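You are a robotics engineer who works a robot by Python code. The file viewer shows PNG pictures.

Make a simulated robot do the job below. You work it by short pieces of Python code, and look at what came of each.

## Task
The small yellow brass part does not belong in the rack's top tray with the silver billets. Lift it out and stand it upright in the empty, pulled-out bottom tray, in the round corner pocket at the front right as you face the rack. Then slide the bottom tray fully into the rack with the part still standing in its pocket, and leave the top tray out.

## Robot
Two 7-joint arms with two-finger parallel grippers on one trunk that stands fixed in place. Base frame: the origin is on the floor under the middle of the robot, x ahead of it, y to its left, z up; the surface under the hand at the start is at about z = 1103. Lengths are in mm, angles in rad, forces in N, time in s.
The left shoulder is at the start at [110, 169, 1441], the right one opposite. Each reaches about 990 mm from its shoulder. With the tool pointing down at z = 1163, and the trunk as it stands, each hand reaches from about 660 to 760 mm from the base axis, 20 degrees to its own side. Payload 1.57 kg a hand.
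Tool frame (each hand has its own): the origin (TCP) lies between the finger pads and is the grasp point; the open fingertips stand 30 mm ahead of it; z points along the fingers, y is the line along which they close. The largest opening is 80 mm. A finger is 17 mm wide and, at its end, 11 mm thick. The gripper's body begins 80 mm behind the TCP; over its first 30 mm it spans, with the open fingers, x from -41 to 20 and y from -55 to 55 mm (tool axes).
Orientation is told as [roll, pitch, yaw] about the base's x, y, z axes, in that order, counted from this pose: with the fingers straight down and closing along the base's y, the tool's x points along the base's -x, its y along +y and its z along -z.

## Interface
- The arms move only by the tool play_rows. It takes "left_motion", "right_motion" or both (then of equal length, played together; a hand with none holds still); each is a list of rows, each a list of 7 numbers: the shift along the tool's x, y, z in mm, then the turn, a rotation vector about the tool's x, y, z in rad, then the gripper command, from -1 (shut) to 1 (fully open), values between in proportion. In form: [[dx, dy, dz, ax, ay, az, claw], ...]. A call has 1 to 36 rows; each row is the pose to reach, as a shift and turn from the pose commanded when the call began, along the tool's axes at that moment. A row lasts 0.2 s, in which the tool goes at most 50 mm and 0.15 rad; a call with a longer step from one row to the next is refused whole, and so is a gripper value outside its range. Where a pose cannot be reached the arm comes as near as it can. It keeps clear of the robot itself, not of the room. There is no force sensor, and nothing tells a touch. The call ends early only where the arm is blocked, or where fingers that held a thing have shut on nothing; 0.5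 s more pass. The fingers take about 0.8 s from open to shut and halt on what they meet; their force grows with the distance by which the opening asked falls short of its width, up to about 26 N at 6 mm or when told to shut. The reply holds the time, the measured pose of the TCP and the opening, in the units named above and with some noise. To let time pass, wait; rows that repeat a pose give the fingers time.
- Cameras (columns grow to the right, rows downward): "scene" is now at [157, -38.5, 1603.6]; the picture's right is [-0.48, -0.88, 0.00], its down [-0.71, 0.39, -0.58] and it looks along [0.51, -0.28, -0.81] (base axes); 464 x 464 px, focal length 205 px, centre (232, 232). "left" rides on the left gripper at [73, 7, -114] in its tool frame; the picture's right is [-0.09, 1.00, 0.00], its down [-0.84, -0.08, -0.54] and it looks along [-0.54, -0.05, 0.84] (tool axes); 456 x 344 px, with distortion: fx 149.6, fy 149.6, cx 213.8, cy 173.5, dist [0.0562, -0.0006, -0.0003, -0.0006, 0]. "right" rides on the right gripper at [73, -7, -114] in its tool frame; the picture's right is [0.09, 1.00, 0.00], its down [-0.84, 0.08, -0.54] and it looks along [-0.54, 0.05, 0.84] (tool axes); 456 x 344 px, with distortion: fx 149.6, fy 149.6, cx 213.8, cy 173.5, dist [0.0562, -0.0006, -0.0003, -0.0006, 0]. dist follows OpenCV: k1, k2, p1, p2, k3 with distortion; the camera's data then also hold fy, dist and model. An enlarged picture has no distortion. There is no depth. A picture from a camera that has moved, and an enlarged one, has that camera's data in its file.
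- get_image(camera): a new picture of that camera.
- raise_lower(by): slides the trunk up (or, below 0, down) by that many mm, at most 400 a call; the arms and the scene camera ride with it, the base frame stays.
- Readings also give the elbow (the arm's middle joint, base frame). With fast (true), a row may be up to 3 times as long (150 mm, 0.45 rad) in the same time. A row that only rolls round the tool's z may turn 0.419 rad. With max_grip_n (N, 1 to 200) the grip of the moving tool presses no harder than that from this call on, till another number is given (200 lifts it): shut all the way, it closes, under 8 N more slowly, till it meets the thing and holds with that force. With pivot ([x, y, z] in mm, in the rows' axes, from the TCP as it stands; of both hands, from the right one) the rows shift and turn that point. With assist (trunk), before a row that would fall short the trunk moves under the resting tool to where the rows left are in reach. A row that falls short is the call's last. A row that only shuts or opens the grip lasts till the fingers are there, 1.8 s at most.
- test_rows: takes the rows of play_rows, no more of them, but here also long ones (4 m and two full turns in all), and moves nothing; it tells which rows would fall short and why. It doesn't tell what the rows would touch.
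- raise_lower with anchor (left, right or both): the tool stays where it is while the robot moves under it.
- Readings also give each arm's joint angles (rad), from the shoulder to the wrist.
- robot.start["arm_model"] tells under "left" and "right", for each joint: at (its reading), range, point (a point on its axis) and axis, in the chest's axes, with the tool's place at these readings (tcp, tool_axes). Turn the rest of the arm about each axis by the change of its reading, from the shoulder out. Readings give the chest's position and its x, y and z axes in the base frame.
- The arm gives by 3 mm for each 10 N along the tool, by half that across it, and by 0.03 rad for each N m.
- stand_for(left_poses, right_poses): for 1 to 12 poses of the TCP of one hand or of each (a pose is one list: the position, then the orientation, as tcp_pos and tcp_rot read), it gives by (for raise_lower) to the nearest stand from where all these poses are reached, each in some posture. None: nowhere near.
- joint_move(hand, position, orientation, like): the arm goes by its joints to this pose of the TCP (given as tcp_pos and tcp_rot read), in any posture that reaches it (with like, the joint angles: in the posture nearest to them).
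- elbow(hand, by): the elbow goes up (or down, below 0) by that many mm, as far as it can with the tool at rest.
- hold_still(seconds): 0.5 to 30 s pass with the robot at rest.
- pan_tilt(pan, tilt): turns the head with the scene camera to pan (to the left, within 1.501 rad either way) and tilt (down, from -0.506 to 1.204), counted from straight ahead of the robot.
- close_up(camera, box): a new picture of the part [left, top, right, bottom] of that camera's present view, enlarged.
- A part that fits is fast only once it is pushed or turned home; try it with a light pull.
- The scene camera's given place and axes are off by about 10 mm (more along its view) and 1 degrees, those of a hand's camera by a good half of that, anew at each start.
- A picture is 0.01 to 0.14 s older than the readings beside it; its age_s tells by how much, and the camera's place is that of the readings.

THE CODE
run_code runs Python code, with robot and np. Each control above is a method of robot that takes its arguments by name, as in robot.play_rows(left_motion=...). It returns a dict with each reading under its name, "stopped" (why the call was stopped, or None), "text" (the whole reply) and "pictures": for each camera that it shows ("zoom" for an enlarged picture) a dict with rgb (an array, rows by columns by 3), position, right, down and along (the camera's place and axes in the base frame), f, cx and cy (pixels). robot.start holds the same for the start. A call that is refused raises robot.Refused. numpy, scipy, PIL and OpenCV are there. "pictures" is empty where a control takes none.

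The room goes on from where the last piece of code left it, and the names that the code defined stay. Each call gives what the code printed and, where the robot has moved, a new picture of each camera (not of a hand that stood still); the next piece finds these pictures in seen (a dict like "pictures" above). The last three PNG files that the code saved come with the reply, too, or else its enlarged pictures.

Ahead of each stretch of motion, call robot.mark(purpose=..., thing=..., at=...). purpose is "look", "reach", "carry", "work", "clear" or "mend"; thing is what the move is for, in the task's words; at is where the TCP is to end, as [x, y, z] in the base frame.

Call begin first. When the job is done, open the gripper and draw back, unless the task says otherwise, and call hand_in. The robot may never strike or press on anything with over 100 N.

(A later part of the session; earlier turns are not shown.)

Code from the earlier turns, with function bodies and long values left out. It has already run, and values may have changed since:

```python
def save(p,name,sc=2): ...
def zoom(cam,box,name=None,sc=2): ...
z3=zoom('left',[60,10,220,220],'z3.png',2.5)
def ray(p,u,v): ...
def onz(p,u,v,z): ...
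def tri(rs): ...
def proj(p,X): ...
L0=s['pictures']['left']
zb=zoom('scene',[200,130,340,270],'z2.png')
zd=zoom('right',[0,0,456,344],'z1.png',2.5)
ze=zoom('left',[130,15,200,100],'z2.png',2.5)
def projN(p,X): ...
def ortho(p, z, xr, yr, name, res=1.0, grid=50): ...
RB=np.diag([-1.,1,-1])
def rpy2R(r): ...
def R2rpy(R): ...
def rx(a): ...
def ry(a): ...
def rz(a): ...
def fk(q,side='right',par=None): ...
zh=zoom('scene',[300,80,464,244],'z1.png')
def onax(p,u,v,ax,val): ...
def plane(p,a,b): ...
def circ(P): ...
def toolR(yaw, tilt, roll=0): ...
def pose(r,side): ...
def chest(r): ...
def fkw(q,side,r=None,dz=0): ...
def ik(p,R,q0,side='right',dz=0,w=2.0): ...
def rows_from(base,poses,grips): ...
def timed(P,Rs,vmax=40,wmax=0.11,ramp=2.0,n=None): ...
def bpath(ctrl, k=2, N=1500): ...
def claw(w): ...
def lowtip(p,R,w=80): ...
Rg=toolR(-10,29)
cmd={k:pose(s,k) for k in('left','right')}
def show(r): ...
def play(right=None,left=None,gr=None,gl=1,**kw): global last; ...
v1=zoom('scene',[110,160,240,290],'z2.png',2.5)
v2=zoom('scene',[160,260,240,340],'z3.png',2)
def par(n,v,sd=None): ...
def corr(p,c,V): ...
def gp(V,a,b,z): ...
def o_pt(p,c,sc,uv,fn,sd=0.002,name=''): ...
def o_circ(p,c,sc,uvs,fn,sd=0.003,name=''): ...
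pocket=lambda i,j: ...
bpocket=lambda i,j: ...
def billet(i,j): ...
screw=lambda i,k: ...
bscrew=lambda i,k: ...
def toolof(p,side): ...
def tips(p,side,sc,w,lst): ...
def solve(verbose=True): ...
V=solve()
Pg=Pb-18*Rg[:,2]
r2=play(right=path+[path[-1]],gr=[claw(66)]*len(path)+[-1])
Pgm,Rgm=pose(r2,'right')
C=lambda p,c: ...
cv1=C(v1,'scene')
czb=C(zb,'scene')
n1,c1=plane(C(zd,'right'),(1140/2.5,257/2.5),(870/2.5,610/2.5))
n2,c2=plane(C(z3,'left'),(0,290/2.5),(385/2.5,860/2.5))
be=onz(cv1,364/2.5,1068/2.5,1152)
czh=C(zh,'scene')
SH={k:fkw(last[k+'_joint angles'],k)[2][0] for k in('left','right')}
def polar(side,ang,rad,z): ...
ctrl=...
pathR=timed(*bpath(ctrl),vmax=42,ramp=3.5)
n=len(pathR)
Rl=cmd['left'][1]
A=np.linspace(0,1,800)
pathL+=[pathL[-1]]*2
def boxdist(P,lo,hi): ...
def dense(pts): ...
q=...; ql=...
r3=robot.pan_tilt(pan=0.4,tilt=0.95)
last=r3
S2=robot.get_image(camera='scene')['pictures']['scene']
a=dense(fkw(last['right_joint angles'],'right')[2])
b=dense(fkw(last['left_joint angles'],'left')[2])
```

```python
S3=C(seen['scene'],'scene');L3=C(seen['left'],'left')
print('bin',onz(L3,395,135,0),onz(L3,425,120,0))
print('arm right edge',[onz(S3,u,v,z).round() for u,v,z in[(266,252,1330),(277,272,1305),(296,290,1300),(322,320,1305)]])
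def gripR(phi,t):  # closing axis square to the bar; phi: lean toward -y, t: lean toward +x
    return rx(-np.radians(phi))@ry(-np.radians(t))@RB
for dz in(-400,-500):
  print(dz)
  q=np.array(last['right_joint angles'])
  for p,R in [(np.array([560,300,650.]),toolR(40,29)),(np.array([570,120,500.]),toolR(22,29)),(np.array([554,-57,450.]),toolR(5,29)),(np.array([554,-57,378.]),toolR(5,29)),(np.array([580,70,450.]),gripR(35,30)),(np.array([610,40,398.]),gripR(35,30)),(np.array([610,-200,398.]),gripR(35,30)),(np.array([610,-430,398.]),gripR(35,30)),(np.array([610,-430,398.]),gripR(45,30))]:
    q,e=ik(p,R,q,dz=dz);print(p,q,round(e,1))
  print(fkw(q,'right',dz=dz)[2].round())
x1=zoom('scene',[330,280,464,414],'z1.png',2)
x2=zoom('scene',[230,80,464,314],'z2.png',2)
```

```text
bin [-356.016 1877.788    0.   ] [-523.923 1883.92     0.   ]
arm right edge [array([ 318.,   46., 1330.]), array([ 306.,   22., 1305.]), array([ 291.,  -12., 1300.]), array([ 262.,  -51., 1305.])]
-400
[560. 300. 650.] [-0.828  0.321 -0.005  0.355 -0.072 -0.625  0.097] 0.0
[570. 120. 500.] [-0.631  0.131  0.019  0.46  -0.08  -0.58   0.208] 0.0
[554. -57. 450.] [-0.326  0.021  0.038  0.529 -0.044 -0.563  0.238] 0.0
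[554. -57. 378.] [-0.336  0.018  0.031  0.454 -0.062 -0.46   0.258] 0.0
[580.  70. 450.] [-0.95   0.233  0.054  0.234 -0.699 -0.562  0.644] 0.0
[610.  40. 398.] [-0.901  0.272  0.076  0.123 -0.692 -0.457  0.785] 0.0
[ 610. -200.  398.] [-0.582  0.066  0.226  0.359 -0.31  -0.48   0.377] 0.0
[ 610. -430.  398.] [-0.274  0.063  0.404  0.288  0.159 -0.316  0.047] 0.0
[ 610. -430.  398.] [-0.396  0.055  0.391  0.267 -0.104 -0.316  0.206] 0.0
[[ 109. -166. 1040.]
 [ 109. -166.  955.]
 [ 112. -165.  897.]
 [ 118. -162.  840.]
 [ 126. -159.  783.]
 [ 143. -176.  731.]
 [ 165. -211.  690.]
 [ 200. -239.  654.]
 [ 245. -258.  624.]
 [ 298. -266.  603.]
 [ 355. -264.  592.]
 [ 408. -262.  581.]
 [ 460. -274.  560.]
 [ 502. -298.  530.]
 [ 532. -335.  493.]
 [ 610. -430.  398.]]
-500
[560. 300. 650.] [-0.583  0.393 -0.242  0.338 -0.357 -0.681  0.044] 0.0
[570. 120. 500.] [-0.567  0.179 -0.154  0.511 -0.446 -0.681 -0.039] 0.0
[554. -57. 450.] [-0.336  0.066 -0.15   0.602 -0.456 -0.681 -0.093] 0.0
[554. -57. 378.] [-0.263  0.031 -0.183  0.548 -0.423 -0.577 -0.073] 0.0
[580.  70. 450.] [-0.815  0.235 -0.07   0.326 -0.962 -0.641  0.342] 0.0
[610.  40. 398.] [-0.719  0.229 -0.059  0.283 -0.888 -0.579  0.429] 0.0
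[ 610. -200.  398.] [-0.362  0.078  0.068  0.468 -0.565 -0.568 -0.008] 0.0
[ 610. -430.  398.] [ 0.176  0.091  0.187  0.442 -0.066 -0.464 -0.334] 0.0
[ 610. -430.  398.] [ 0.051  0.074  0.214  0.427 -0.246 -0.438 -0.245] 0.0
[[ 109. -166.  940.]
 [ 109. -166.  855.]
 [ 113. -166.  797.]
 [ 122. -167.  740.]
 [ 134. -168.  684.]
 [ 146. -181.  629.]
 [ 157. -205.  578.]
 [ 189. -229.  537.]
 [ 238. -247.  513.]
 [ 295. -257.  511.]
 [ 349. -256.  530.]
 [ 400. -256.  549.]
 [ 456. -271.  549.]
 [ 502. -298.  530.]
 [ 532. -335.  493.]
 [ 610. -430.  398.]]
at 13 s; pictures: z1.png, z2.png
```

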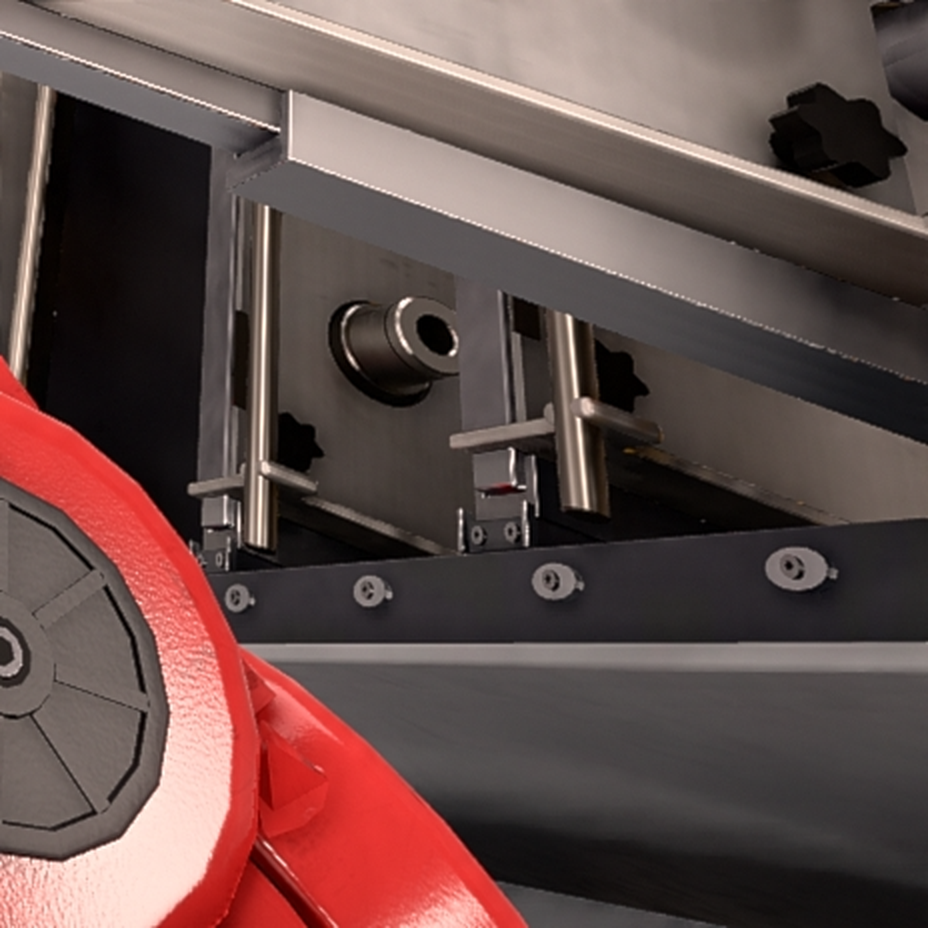

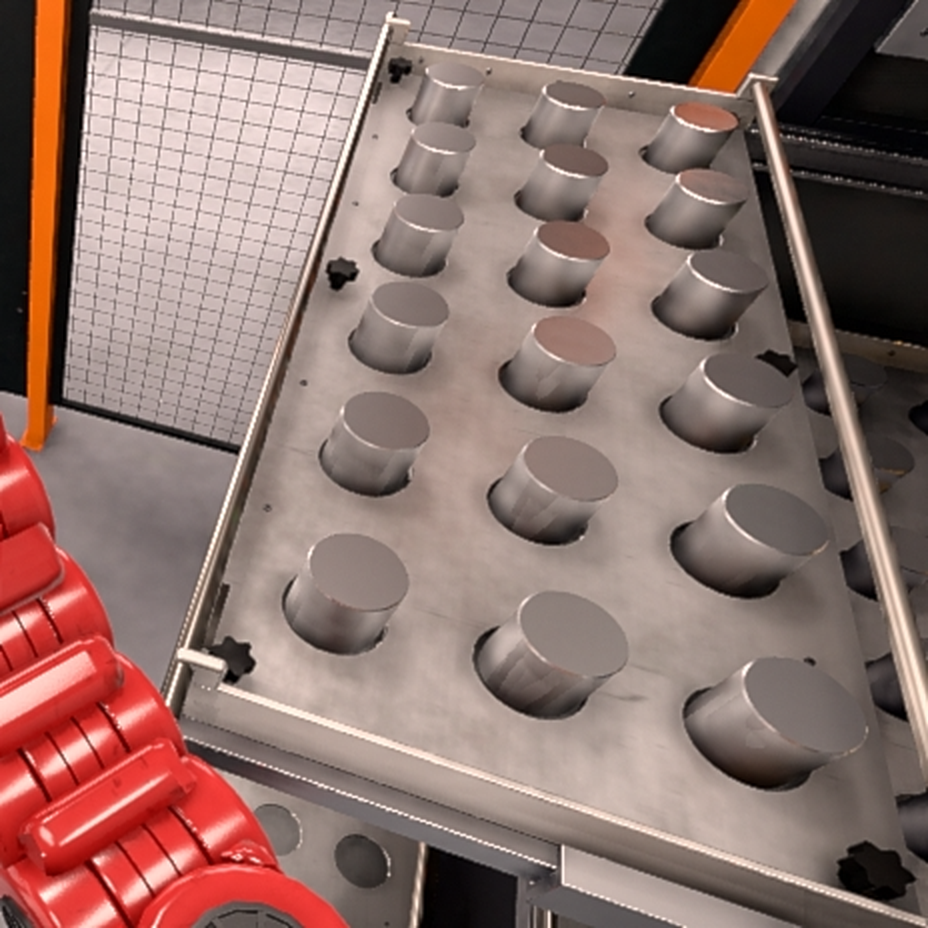

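```python
robot.mark(purpose='carry',thing='yellow brass part',at=[float(v) for v in cmd['right'][0]+[0,0,-400]])
r5=robot.raise_lower(by=-400);last=r5;show(r5)
for k in cmd: cmd[k]=(cmd[k][0]+[0,0,-400],cmd[k][1]);print(k,pose(r5,k)[0]-cmd[k][0])
S4=robot.get_image(camera='scene')['pictures']['scene'];save(S4,'z1.png',2)
R4=robot.get_image(camera='right')['pictures']['right'];save(R4,'z2.png',2)
L4=robot.get_image(camera='left')['pictures']['left'];save(L4,'z3.png',2)
```

```text
clock: 18.2
left_tcp_pos: [455.9, 614.9, 740.5]
left_tcp_rot: [-0.006, 0.0, 0.907]
left_width: 80.1
left_joint angles: [1.66, 0.604, -0.478, 0.077, 0.223, -0.668, 0.286]
left_elbow: [292.2, 499.5, 968.8]
right_tcp_pos: [532.6, 372.5, 816.6]
right_tcp_rot: [-0.001, -0.503, 0.875]
right_width: 33.3
right_joint angles: [-0.867, 0.499, -0.037, 0.244, -0.04, -0.658, 0.04]
right_elbow: [359.2, 150.3, 928.1]
trunk travel left (down, up): [-354.0, 536.0]
chest position: [2.9, 1.7, 954.2]
chest axes: [[1.0, 0.0, -0.0025], [0.0, 1.0, -0.0027], [0.0025, 0.0027, 1.0]]
head pan, tilt: [0.401, 0.948]
left [-1.584  0.326  1.7  ]
right [-2.724 -1.572  1.6  ]
at 18 s; pictures: scene, right, left, z1.png, z2.png, z3.png
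```

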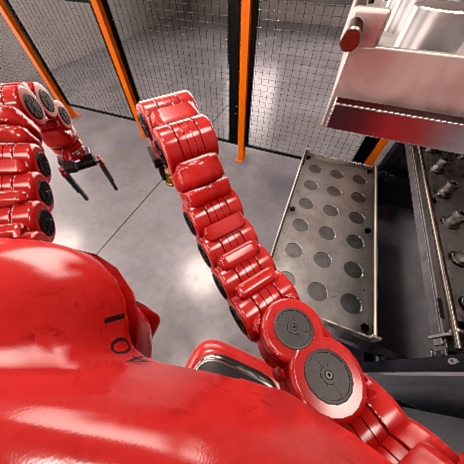

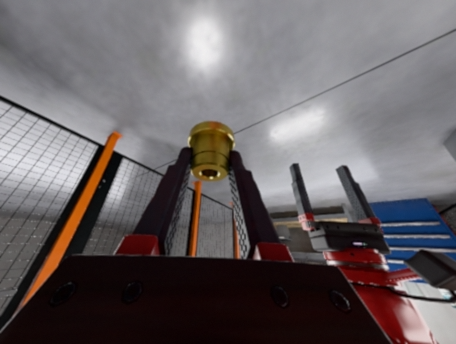

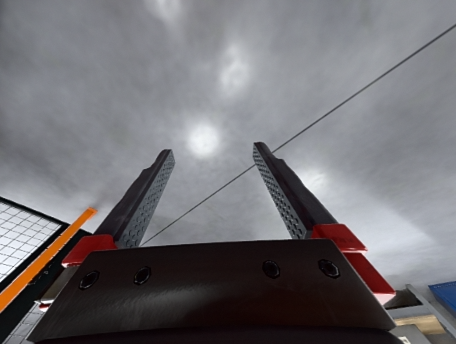

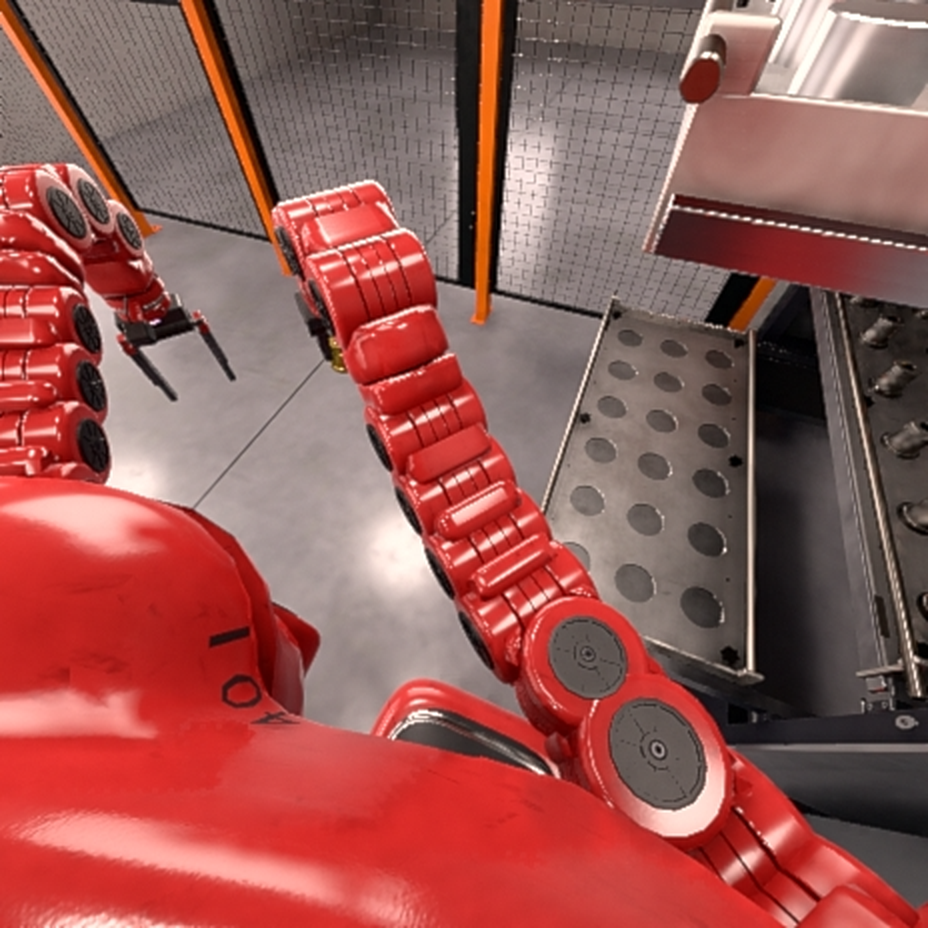

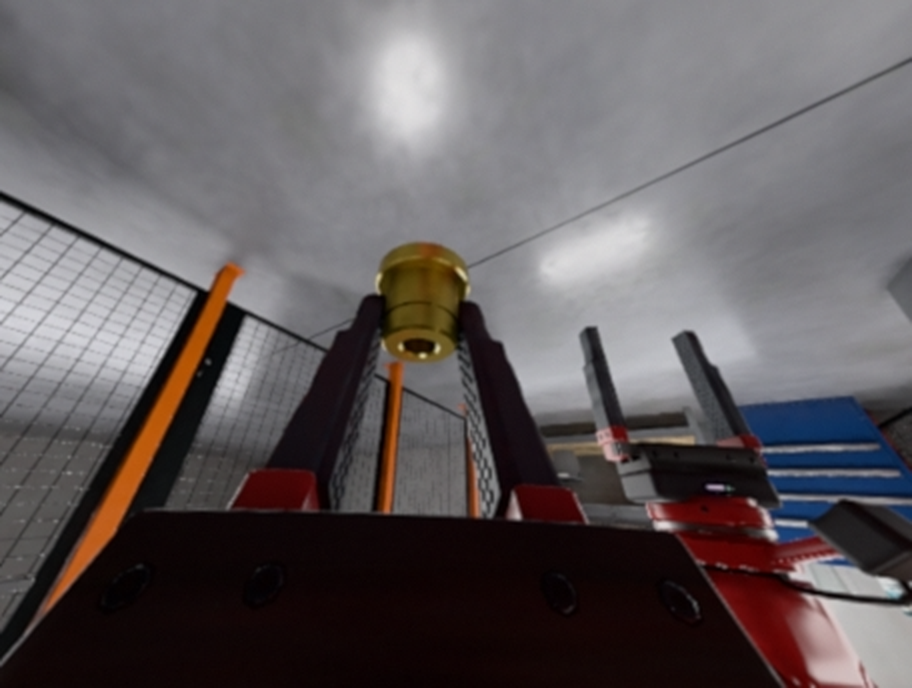

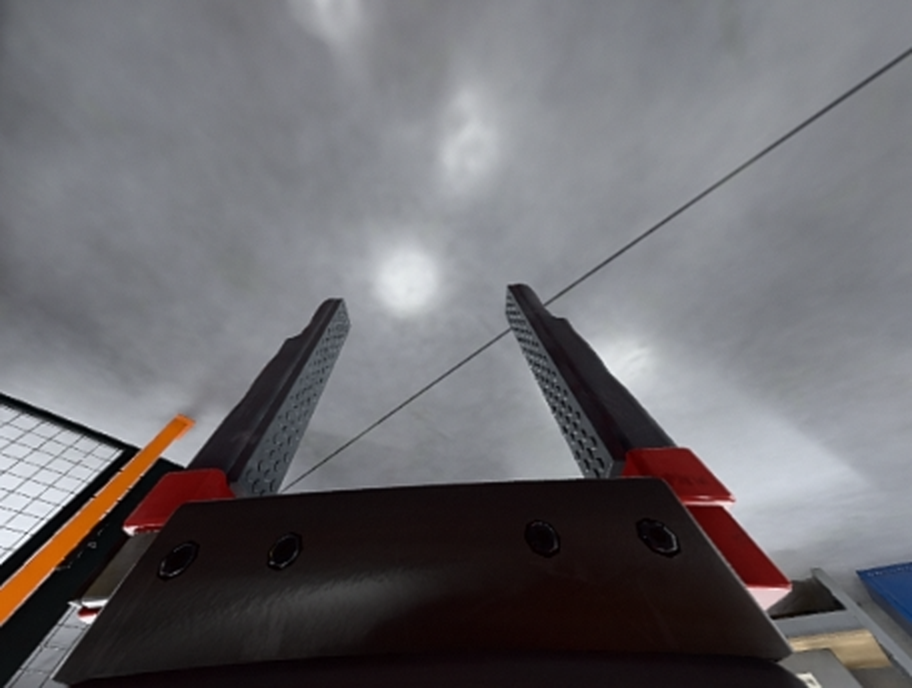

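```python
y1=zoom('scene',[260,225,400,365],'z1.png',2.5)
y2=zoom('scene',[304,0,464,160],'z2.png',2)
y3=zoom('scene',[344,260,464,380],'z3.png',2)
c4=C(S4,'scene')
print('rail bottom',onax(c4,657/2,254/2,0,420),onax(c4,928/2,305/2,0,420),onax(c4,645/2,250/2,0,440),'bar end',onax(c4,699/2,82/2,0,405))
Rp=toolR(5,28.8)
off=Rgm.T@(np.array([V['bx'],V['by']-1.5,V['zt']])-Pgm)  # part's bottom centre in tool frame
print(off,Rp@off)
Pp=np.array([564,-57,335.])-Rp@off
Pabove=Pp+[0,0,55]
ctrl=[cmd['right'],(np.array([535,330,670.]),toolR(44,29)),(np.array([555,130,520.]),toolR(24,29)),(Pabove+[0,10,55],toolR(7,28.8)),(Pabove,Rp)]
pathR=timed(*bpath(ctrl),vmax=44,ramp=3.5)
q=np.array(last['right_joint angles'])
for p,R in pathR:
    q,e=ik(p,R,q);a=dense(fkw(q,'right')[2])
    print(p.round(),q,round(e,1),'top tray',boxdist(a,[400,-470,1010],[1600,45,1170]).min().round(),'part bottom',(p+R@off).round())
print(robot.test_rows(right_motion=rows_from(cmd['right'],pathR+[(Pp,Rp)],-1))['text'])
```

```text
rail bottom [ 420.      21.286 1069.711] [ 420.    -112.232 1070.729] [ 440.      27.663 1061.007] bar end [ 405.      31.849 1146.205]
[13.43   0.666 43.401] [  9.047   1.46  -44.502]
[535. 372. 809.] [-0.865  0.495 -0.035  0.24  -0.038 -0.645  0.042] 0.0 top tray 140.0 part bottom [541. 380. 765.]
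[535. 367. 792.] [-0.868  0.472 -0.032  0.261 -0.047 -0.651  0.045] 0.0 top tray 146.0 part bottom [541. 374. 748.]
[536. 356. 764.] [-0.871  0.435 -0.027  0.292 -0.059 -0.656  0.051] 0.0 top tray 155.0 part bottom [541. 363. 720.]
[536. 338. 726.] [-0.872  0.388 -0.018  0.329 -0.069 -0.659  0.064] 0.0 top tray 163.0 part bottom [542. 345. 681.]
[537. 318. 690.] [-0.867  0.345 -0.01   0.361 -0.076 -0.658  0.08 ] 0.0 top tray 174.0 part bottom [544. 325. 646.]
[539. 293. 656.] [-0.853  0.304 -0.003  0.389 -0.08  -0.654  0.101] 0.0 top tray 188.0 part bottom [546. 300. 612.]
[542. 265. 625.] [-0.831  0.265  0.003  0.414 -0.082 -0.65   0.122] 0.0 top tray 205.0 part bottom [549. 271. 581.]
[545. 233. 598.] [-0.799  0.228  0.008  0.438 -0.084 -0.645  0.144] 0.0 top tray 221.0 part bottom [552. 239. 553.]
[548. 200. 573.] [-0.761  0.194  0.012  0.459 -0.084 -0.64   0.163] 0.0 top tray 235.0 part bottom [555. 205. 529.]
[551. 164. 551.] [-0.715  0.162  0.016  0.478 -0.083 -0.634  0.181] 0.0 top tray 250.0 part bottom [559. 169. 507.]
[553. 127. 532.] [-0.663  0.132  0.019  0.495 -0.082 -0.628  0.197] 0.0 top tray 265.0 part bottom [561. 132. 488.]
[554.  88. 517.] [-0.602  0.105  0.022  0.511 -0.077 -0.623  0.208] 0.0 top tray 280.0 part bottom [563.  92. 472.]
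[555.  48. 506.] [-0.532  0.081  0.026  0.528 -0.071 -0.621  0.213] 0.0 top tray 291.0 part bottom [564.  51. 462.]
[555.   7. 497.] [-0.454  0.059  0.028  0.542 -0.061 -0.618  0.213] 0.0 top tray 292.0 part bottom [564.  10. 452.]
[555. -30. 478.] [-0.379  0.039  0.031  0.543 -0.052 -0.599  0.216] 0.0 top tray 292.0 part bottom [564. -28. 434.]
[555. -50. 457.] [-0.34   0.027  0.032  0.53  -0.05  -0.572  0.224] 0.0 top tray 292.0 part bottom [564. -49. 412.]
[555. -57. 440.] [-0.329  0.023  0.032  0.517 -0.054 -0.549  0.233] 0.0 top tray 292.0 part bottom [564. -56. 396.]
[555. -58. 435.] [-0.328  0.021  0.031  0.512 -0.056 -0.541  0.236] 0.0 top tray 292.0 part bottom [564. -57. 390.]
every row is in reach
at 18 s; pictures: scene, z1.png, z2.png, z3.png
```

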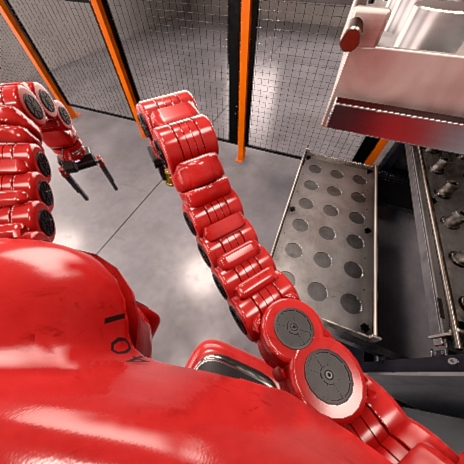

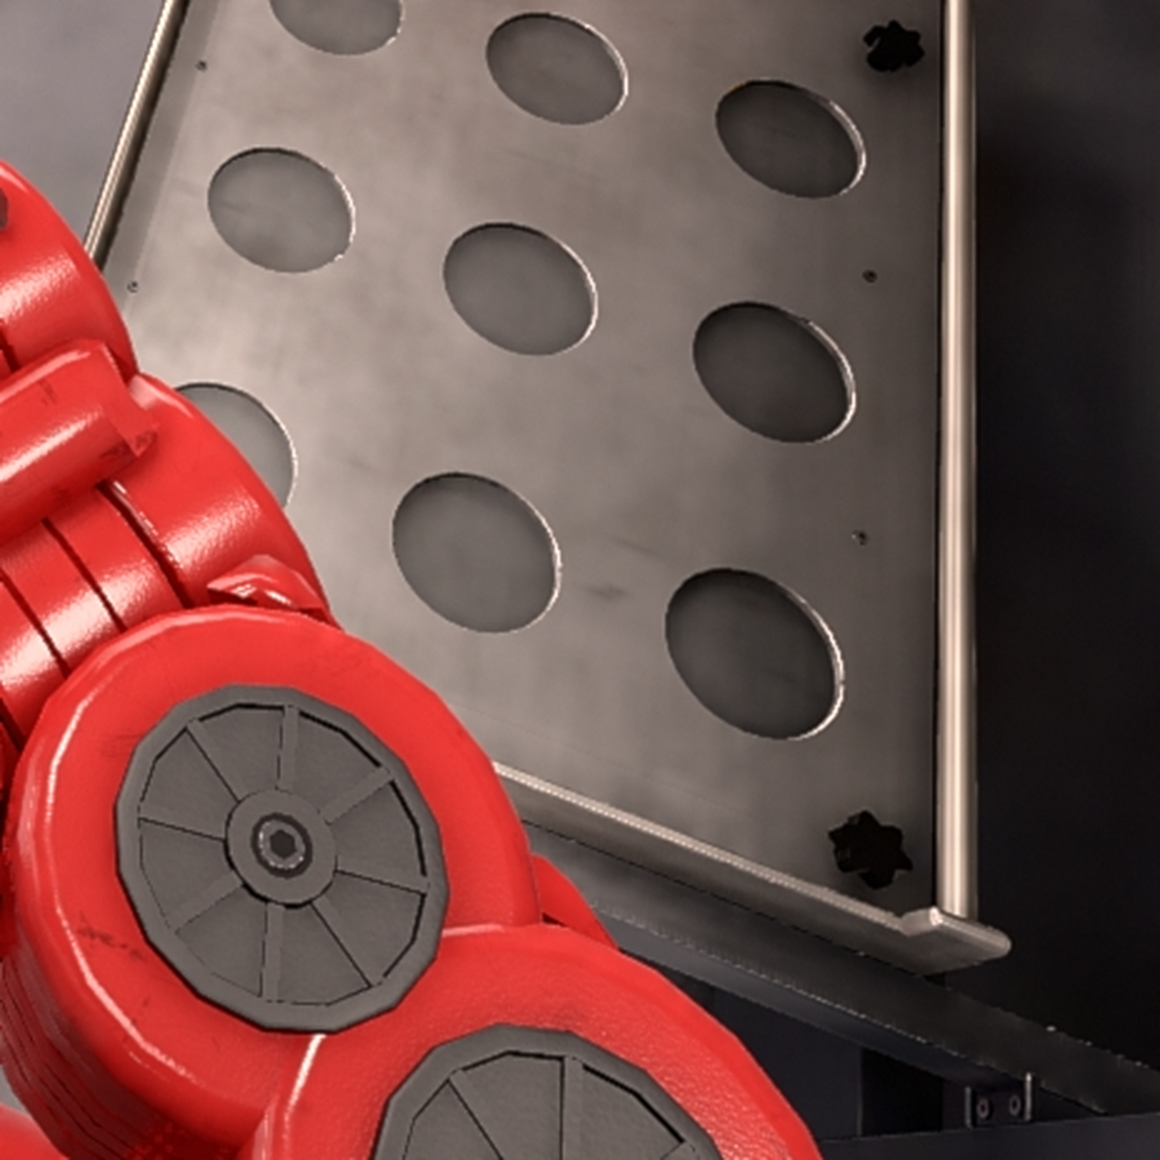

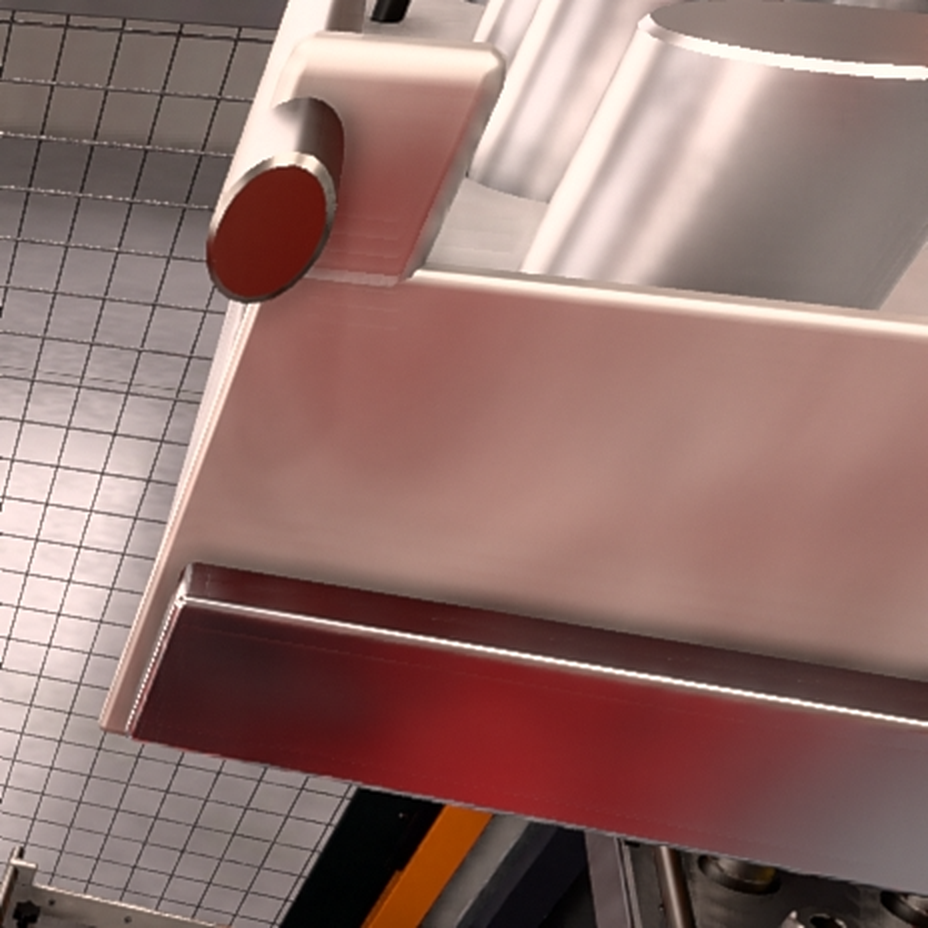

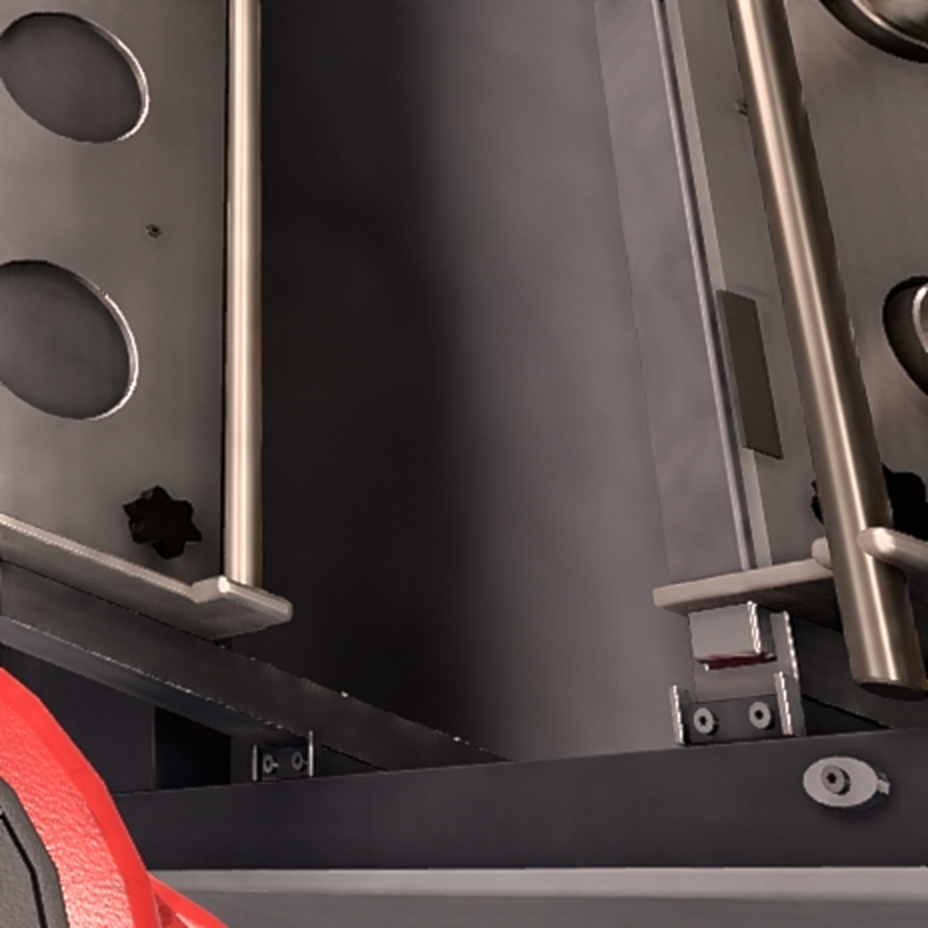

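```python
robot.mark(purpose='carry',thing='yellow brass part',at=[float(v) for v in Pp])
r6=play(right=pathR,gr=-1)
R5=robot.get_image(camera='right')['pictures']['right'];save(R5,'z1.png',2.5)
u7=zoom('right',[130,40,310,190],'z2.png',2.5)
u8=zoom('right',[256,0,456,200],'z3.png',2.5)
```

```text
right err [-2.553 -0.74   1.598] [ 0.001  0.001 -0.003]
clock: 23.0
left_tcp_pos: [454.0, 614.4, 739.0]
left_tcp_rot: [-0.007, 0.002, 0.905]
left_width: 80.1
left_joint angles: [1.658, 0.604, -0.478, 0.075, 0.223, -0.667, 0.284]
left_elbow: [296.2, 501.5, 972.0]
right_tcp_pos: [552.4, -59.2, 436.1]
right_tcp_rot: [0.001, -0.502, 0.084]
right_width: 33.3
right_joint angles: [-0.321, 0.016, 0.01, 0.522, -0.093, -0.546, 0.213]
right_elbow: [254.6, -122.6, 596.8]
right joints allow a turn about the tool's z of: [3.491, -3.84]
trunk travel left (down, up): [-354.0, 536.0]
chest position: [1.7, 0.8, 952.7]
chest axes: [[1.0, 0.0, -0.0023], [0.0, 1.0, -0.0014], [0.0023, 0.0014, 1.0]]
head pan, tilt: [0.401, 0.948]
at 23 s; pictures: scene, right, z1.png, z2.png, z3.png
```

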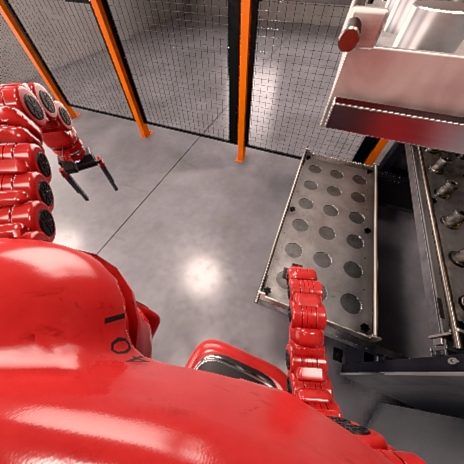

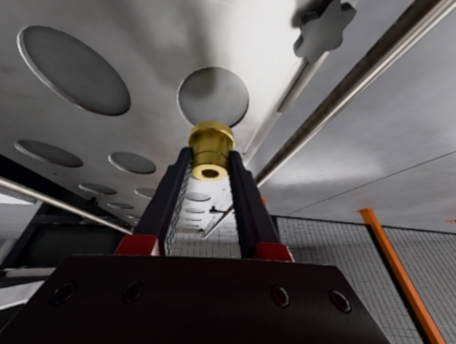

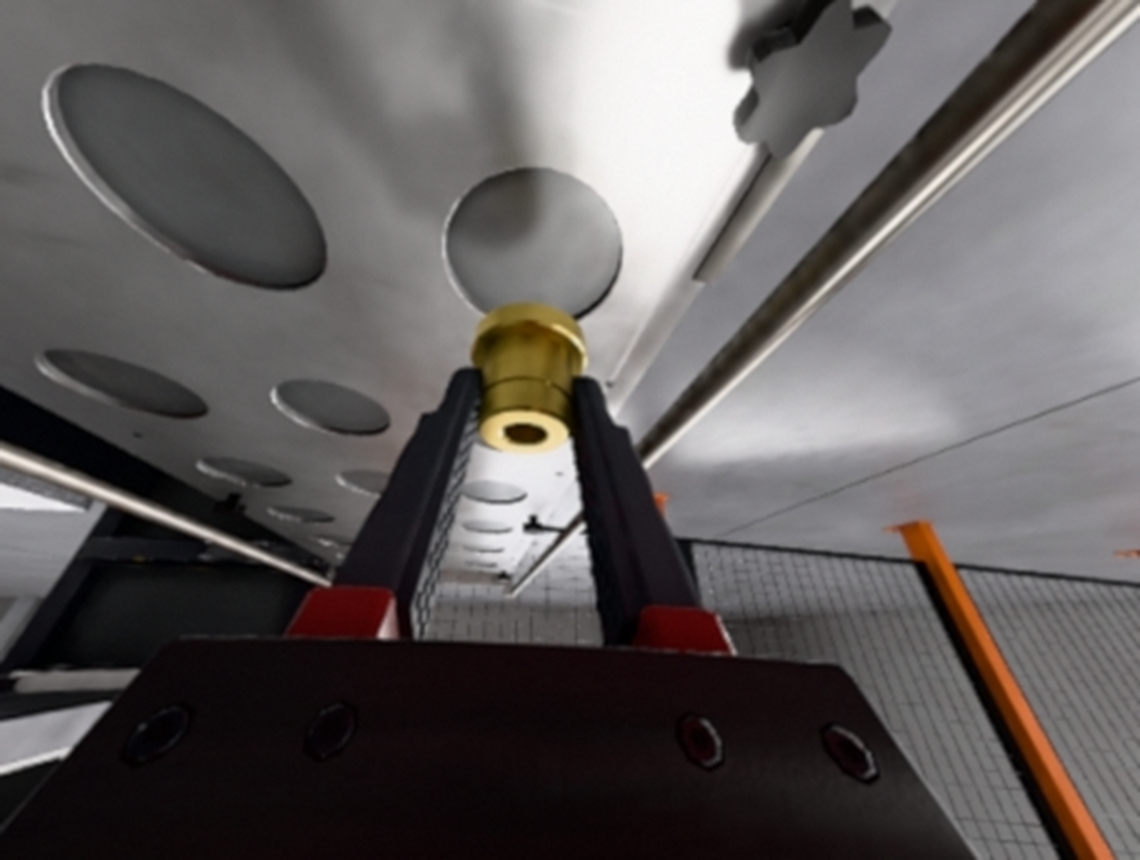

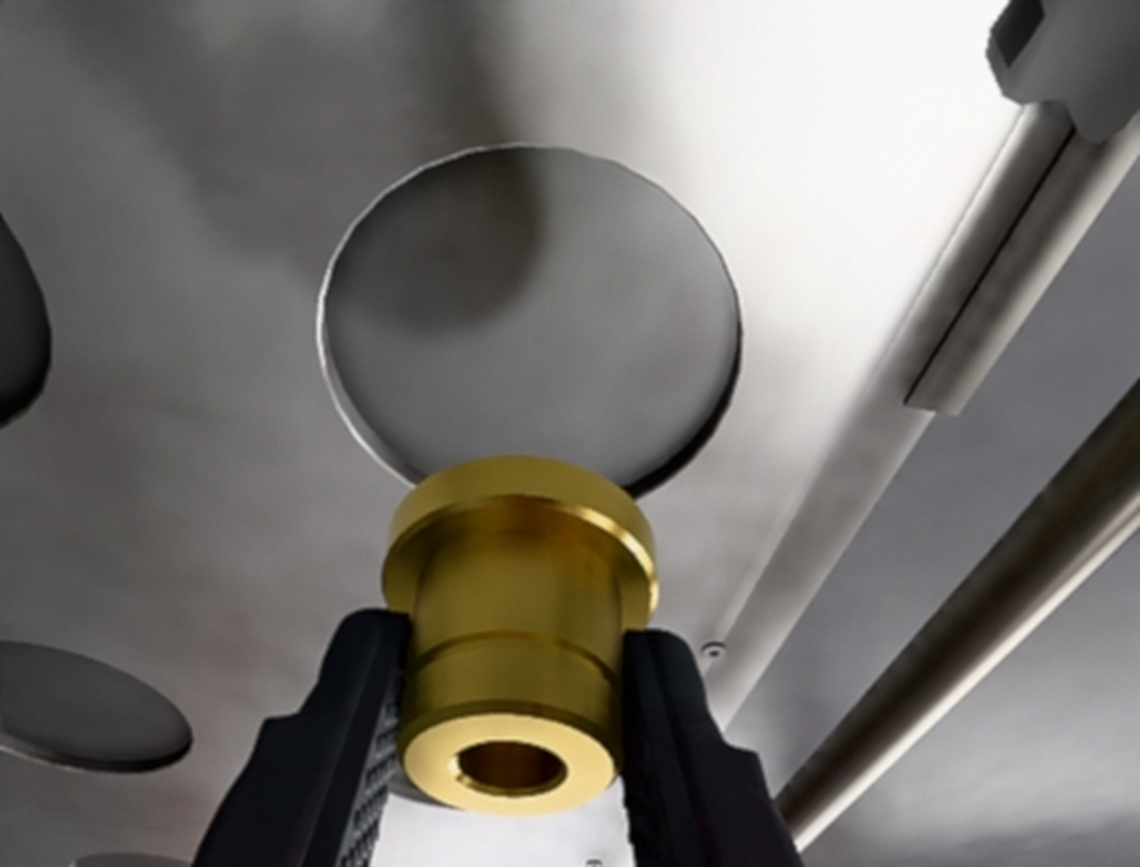

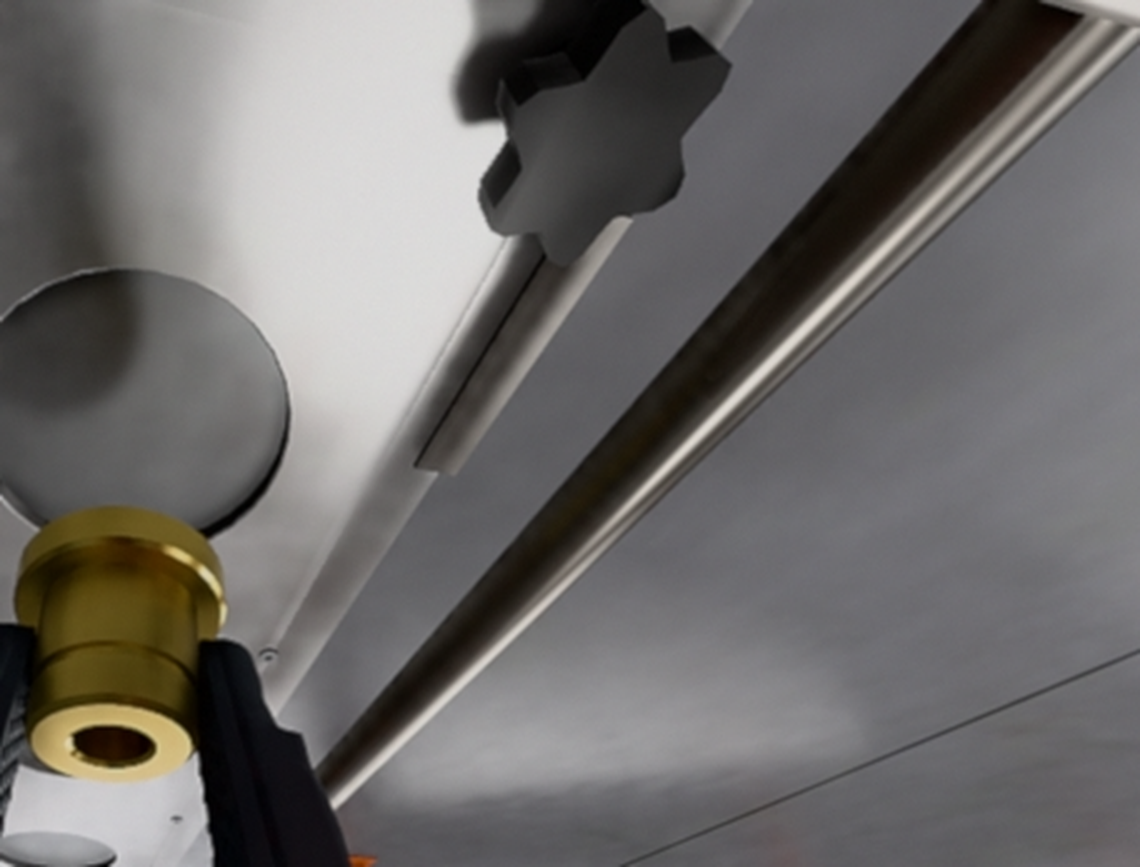

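```python
u9=zoom('right',[0,10,170,190],'z1.png',2.5)
o_circ(u7,'right',2.5,[(316,325),(345,233),(420,166),(525,143),(640,173),(718,252),(744,340),(720,422),(660,485),(345,425),(400,478)],bpocket(0,0),0.002,'r5 bp00')
o_pt(u7,'right',2.5,(713,652),bscrew(0,'sf'),name='r5 sf0');o_pt(u8,'right',2.5,(177,819),bscrew(1,'sf'),name='r5 sf1')
o_circ(R5,'right',2.5,[(42,100),(90,63),(200,97),(295,187),(327,255),(285,290),(180,259),(85,183)],bpocket(0,1),0.004,'r5 bp01')
o_circ(R5,'right',2.5,[(270,395),(300,379),(350,388),(390,420),(355,435),(300,422)],bpocket(1,1),0.006,'r5 bp11')
for i,k,uv in[(0,'sf',(133,287)),(1,'sf',(202,66)),(0,'sb',(860,538)),(1,'sb',(870,276))]: o_pt(y1,'scene',2.5,uv,bscrew(i,k),0.003,name='s4 '+k)
o_circ(y1,'scene',2.5,[(391,540),(455,472),(530,503),(562,570),(490,633),(420,600)],bpocket(0,1),name='s4 bp01')
V=solve()
cu7=C(u7,'right')
for z in (336,339,342): print(z,circ([onz(cu7,u/2.5,v/2.5,z) for u,v in [(316,325),(345,233),(420,166),(525,143),(640,173),(718,252),(744,340),(720,422),(660,485),(345,425),(400,478)]]))
u10=zoom('right',[70,85,140,125],'z2.png',2.5)
y4=zoom('scene',[240,230,320,310],'z3.png',2)
```

```text
right0=5.360±0.305; right1=0.689±0.583; right2=12.982±0.526; right3=0.001±0.002; right4=-0.008±0.002; right5=0.006±0.001; left0=1.138±0.299; left1=2.127±0.586; left2=8.016±0.793; left3=-0.005±0.001; left4=0.007±0.002; left5=-0.007±0.002; scene0=1.036±1.882; scene1=5.577±1.730; scene2=7.014±1.257; scene3=-0.010±0.002; scene4=0.011±0.002; scene5=0.014±0.001; x0=562.754±0.556; y0=-59.451±0.485; dx=163.908±0.317; dy=136.861±0.289; yaw=0.002±0.001; zt=1100.014±0.734; rp=40.289±0.185; zbil=1147.477±0.819; rb=33.729±0.184; bx=800.175±0.879; by=-287.270±0.258; bz=1142.545±0.753; br=15.594±0.129; fr=22.817±0.346; sf=64.349±0.461; sb=-320.703±0.803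; sx=81.198±0.387; zb=339.985±0.545; yb=2.156±0.458; tipz=31.352±1.118; tipw=8.171±0.122; pad=0.500±0.282; ox11=-2.156±0.542; oy11=2.527±0.453; ox12=-0.411±0.505; oy12=-0.762±0.515; ox22=1.767±1.108; oy22=0.913±0.603
[('tipright', 0.5), ('tipright', 0.3), ('tipright', 0.5), ('tipright', 0.2), ('tipright', 0.9), ('tipright', 3.0), ('tipright', 0.3), ('tipright', 0.4), ('tipleft', 0.5), ('tipleft', 1.3), ('tipleft', 0.9), ('tipleft', 0.3), ('r0 sb', 0.8), ('r0 sf', 1.2), ('r0 p11', 1.4), ('r0 p21', 1.4), ('r0 p20', 2.7), ('r0 p00', 2.8), ('r0 p02', 2.0), ('r0 p12', 1.3), ('r0 b11', 0.9), ('r0 b12', 1.2), ('r0 brass', 0.4), ('r0 flange', 0.4), ('r1 brass', 0.2), ('r1 flange', 0.2), ('r1 sb', 1.0), ('r1 p22', 0.9), ('r1 b22', 0.7), ('r1 b12', 0.3), ('r1 p12', 1.5), ('r1 p21', 1.4), ('r1 p20', 1.0), ('r1 p30', 1.0), ('r1 b11', 0.3), ('s sb', 0.2), ('s sf', 0.9), ('s sf1', 0.9), ('s sf3', 0.5), ('s sf4', 0.4), ('s p12', 0.7), ('s b12', 0.4), ('s brass', 0.9), ('s p00', 1.0), ('s p10', 0.7), ('s bp00', 0.5), ('s bp10', 0.5), ('s bsf', 0.4), ('l sf', 0.3), ('l bsf', 0.8), ('l bsb', 0.8), ('l bsf1', 1.1), ('l bsf3', 2.4), ('l bsf4', 2.7), ('l bp00', 0.9), ('l bp02', 0.9), ('r5 bp00', 3.3), ('r5 sf0', 0.9), ('r5 sf1', 0.7), ('r5 bp01', 2.3), ('r5 bp11', 1.3), ('s4 sf', 0.3), ('s4 sf', 0.5), ('s4 sb', 0.7), ('s4 sb', 0.7), ('s4 bp01', 0.7)]
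336 (array([566.343, -57.692]), np.float64(42.57889473231142))
339 (array([564.04 , -57.902]), np.float64(41.77185034765758))
342 (array([561.737, -58.111]), np.float64(40.96480596299961))
at 23 s; pictures: z1.png, z2.png, z3.png
```

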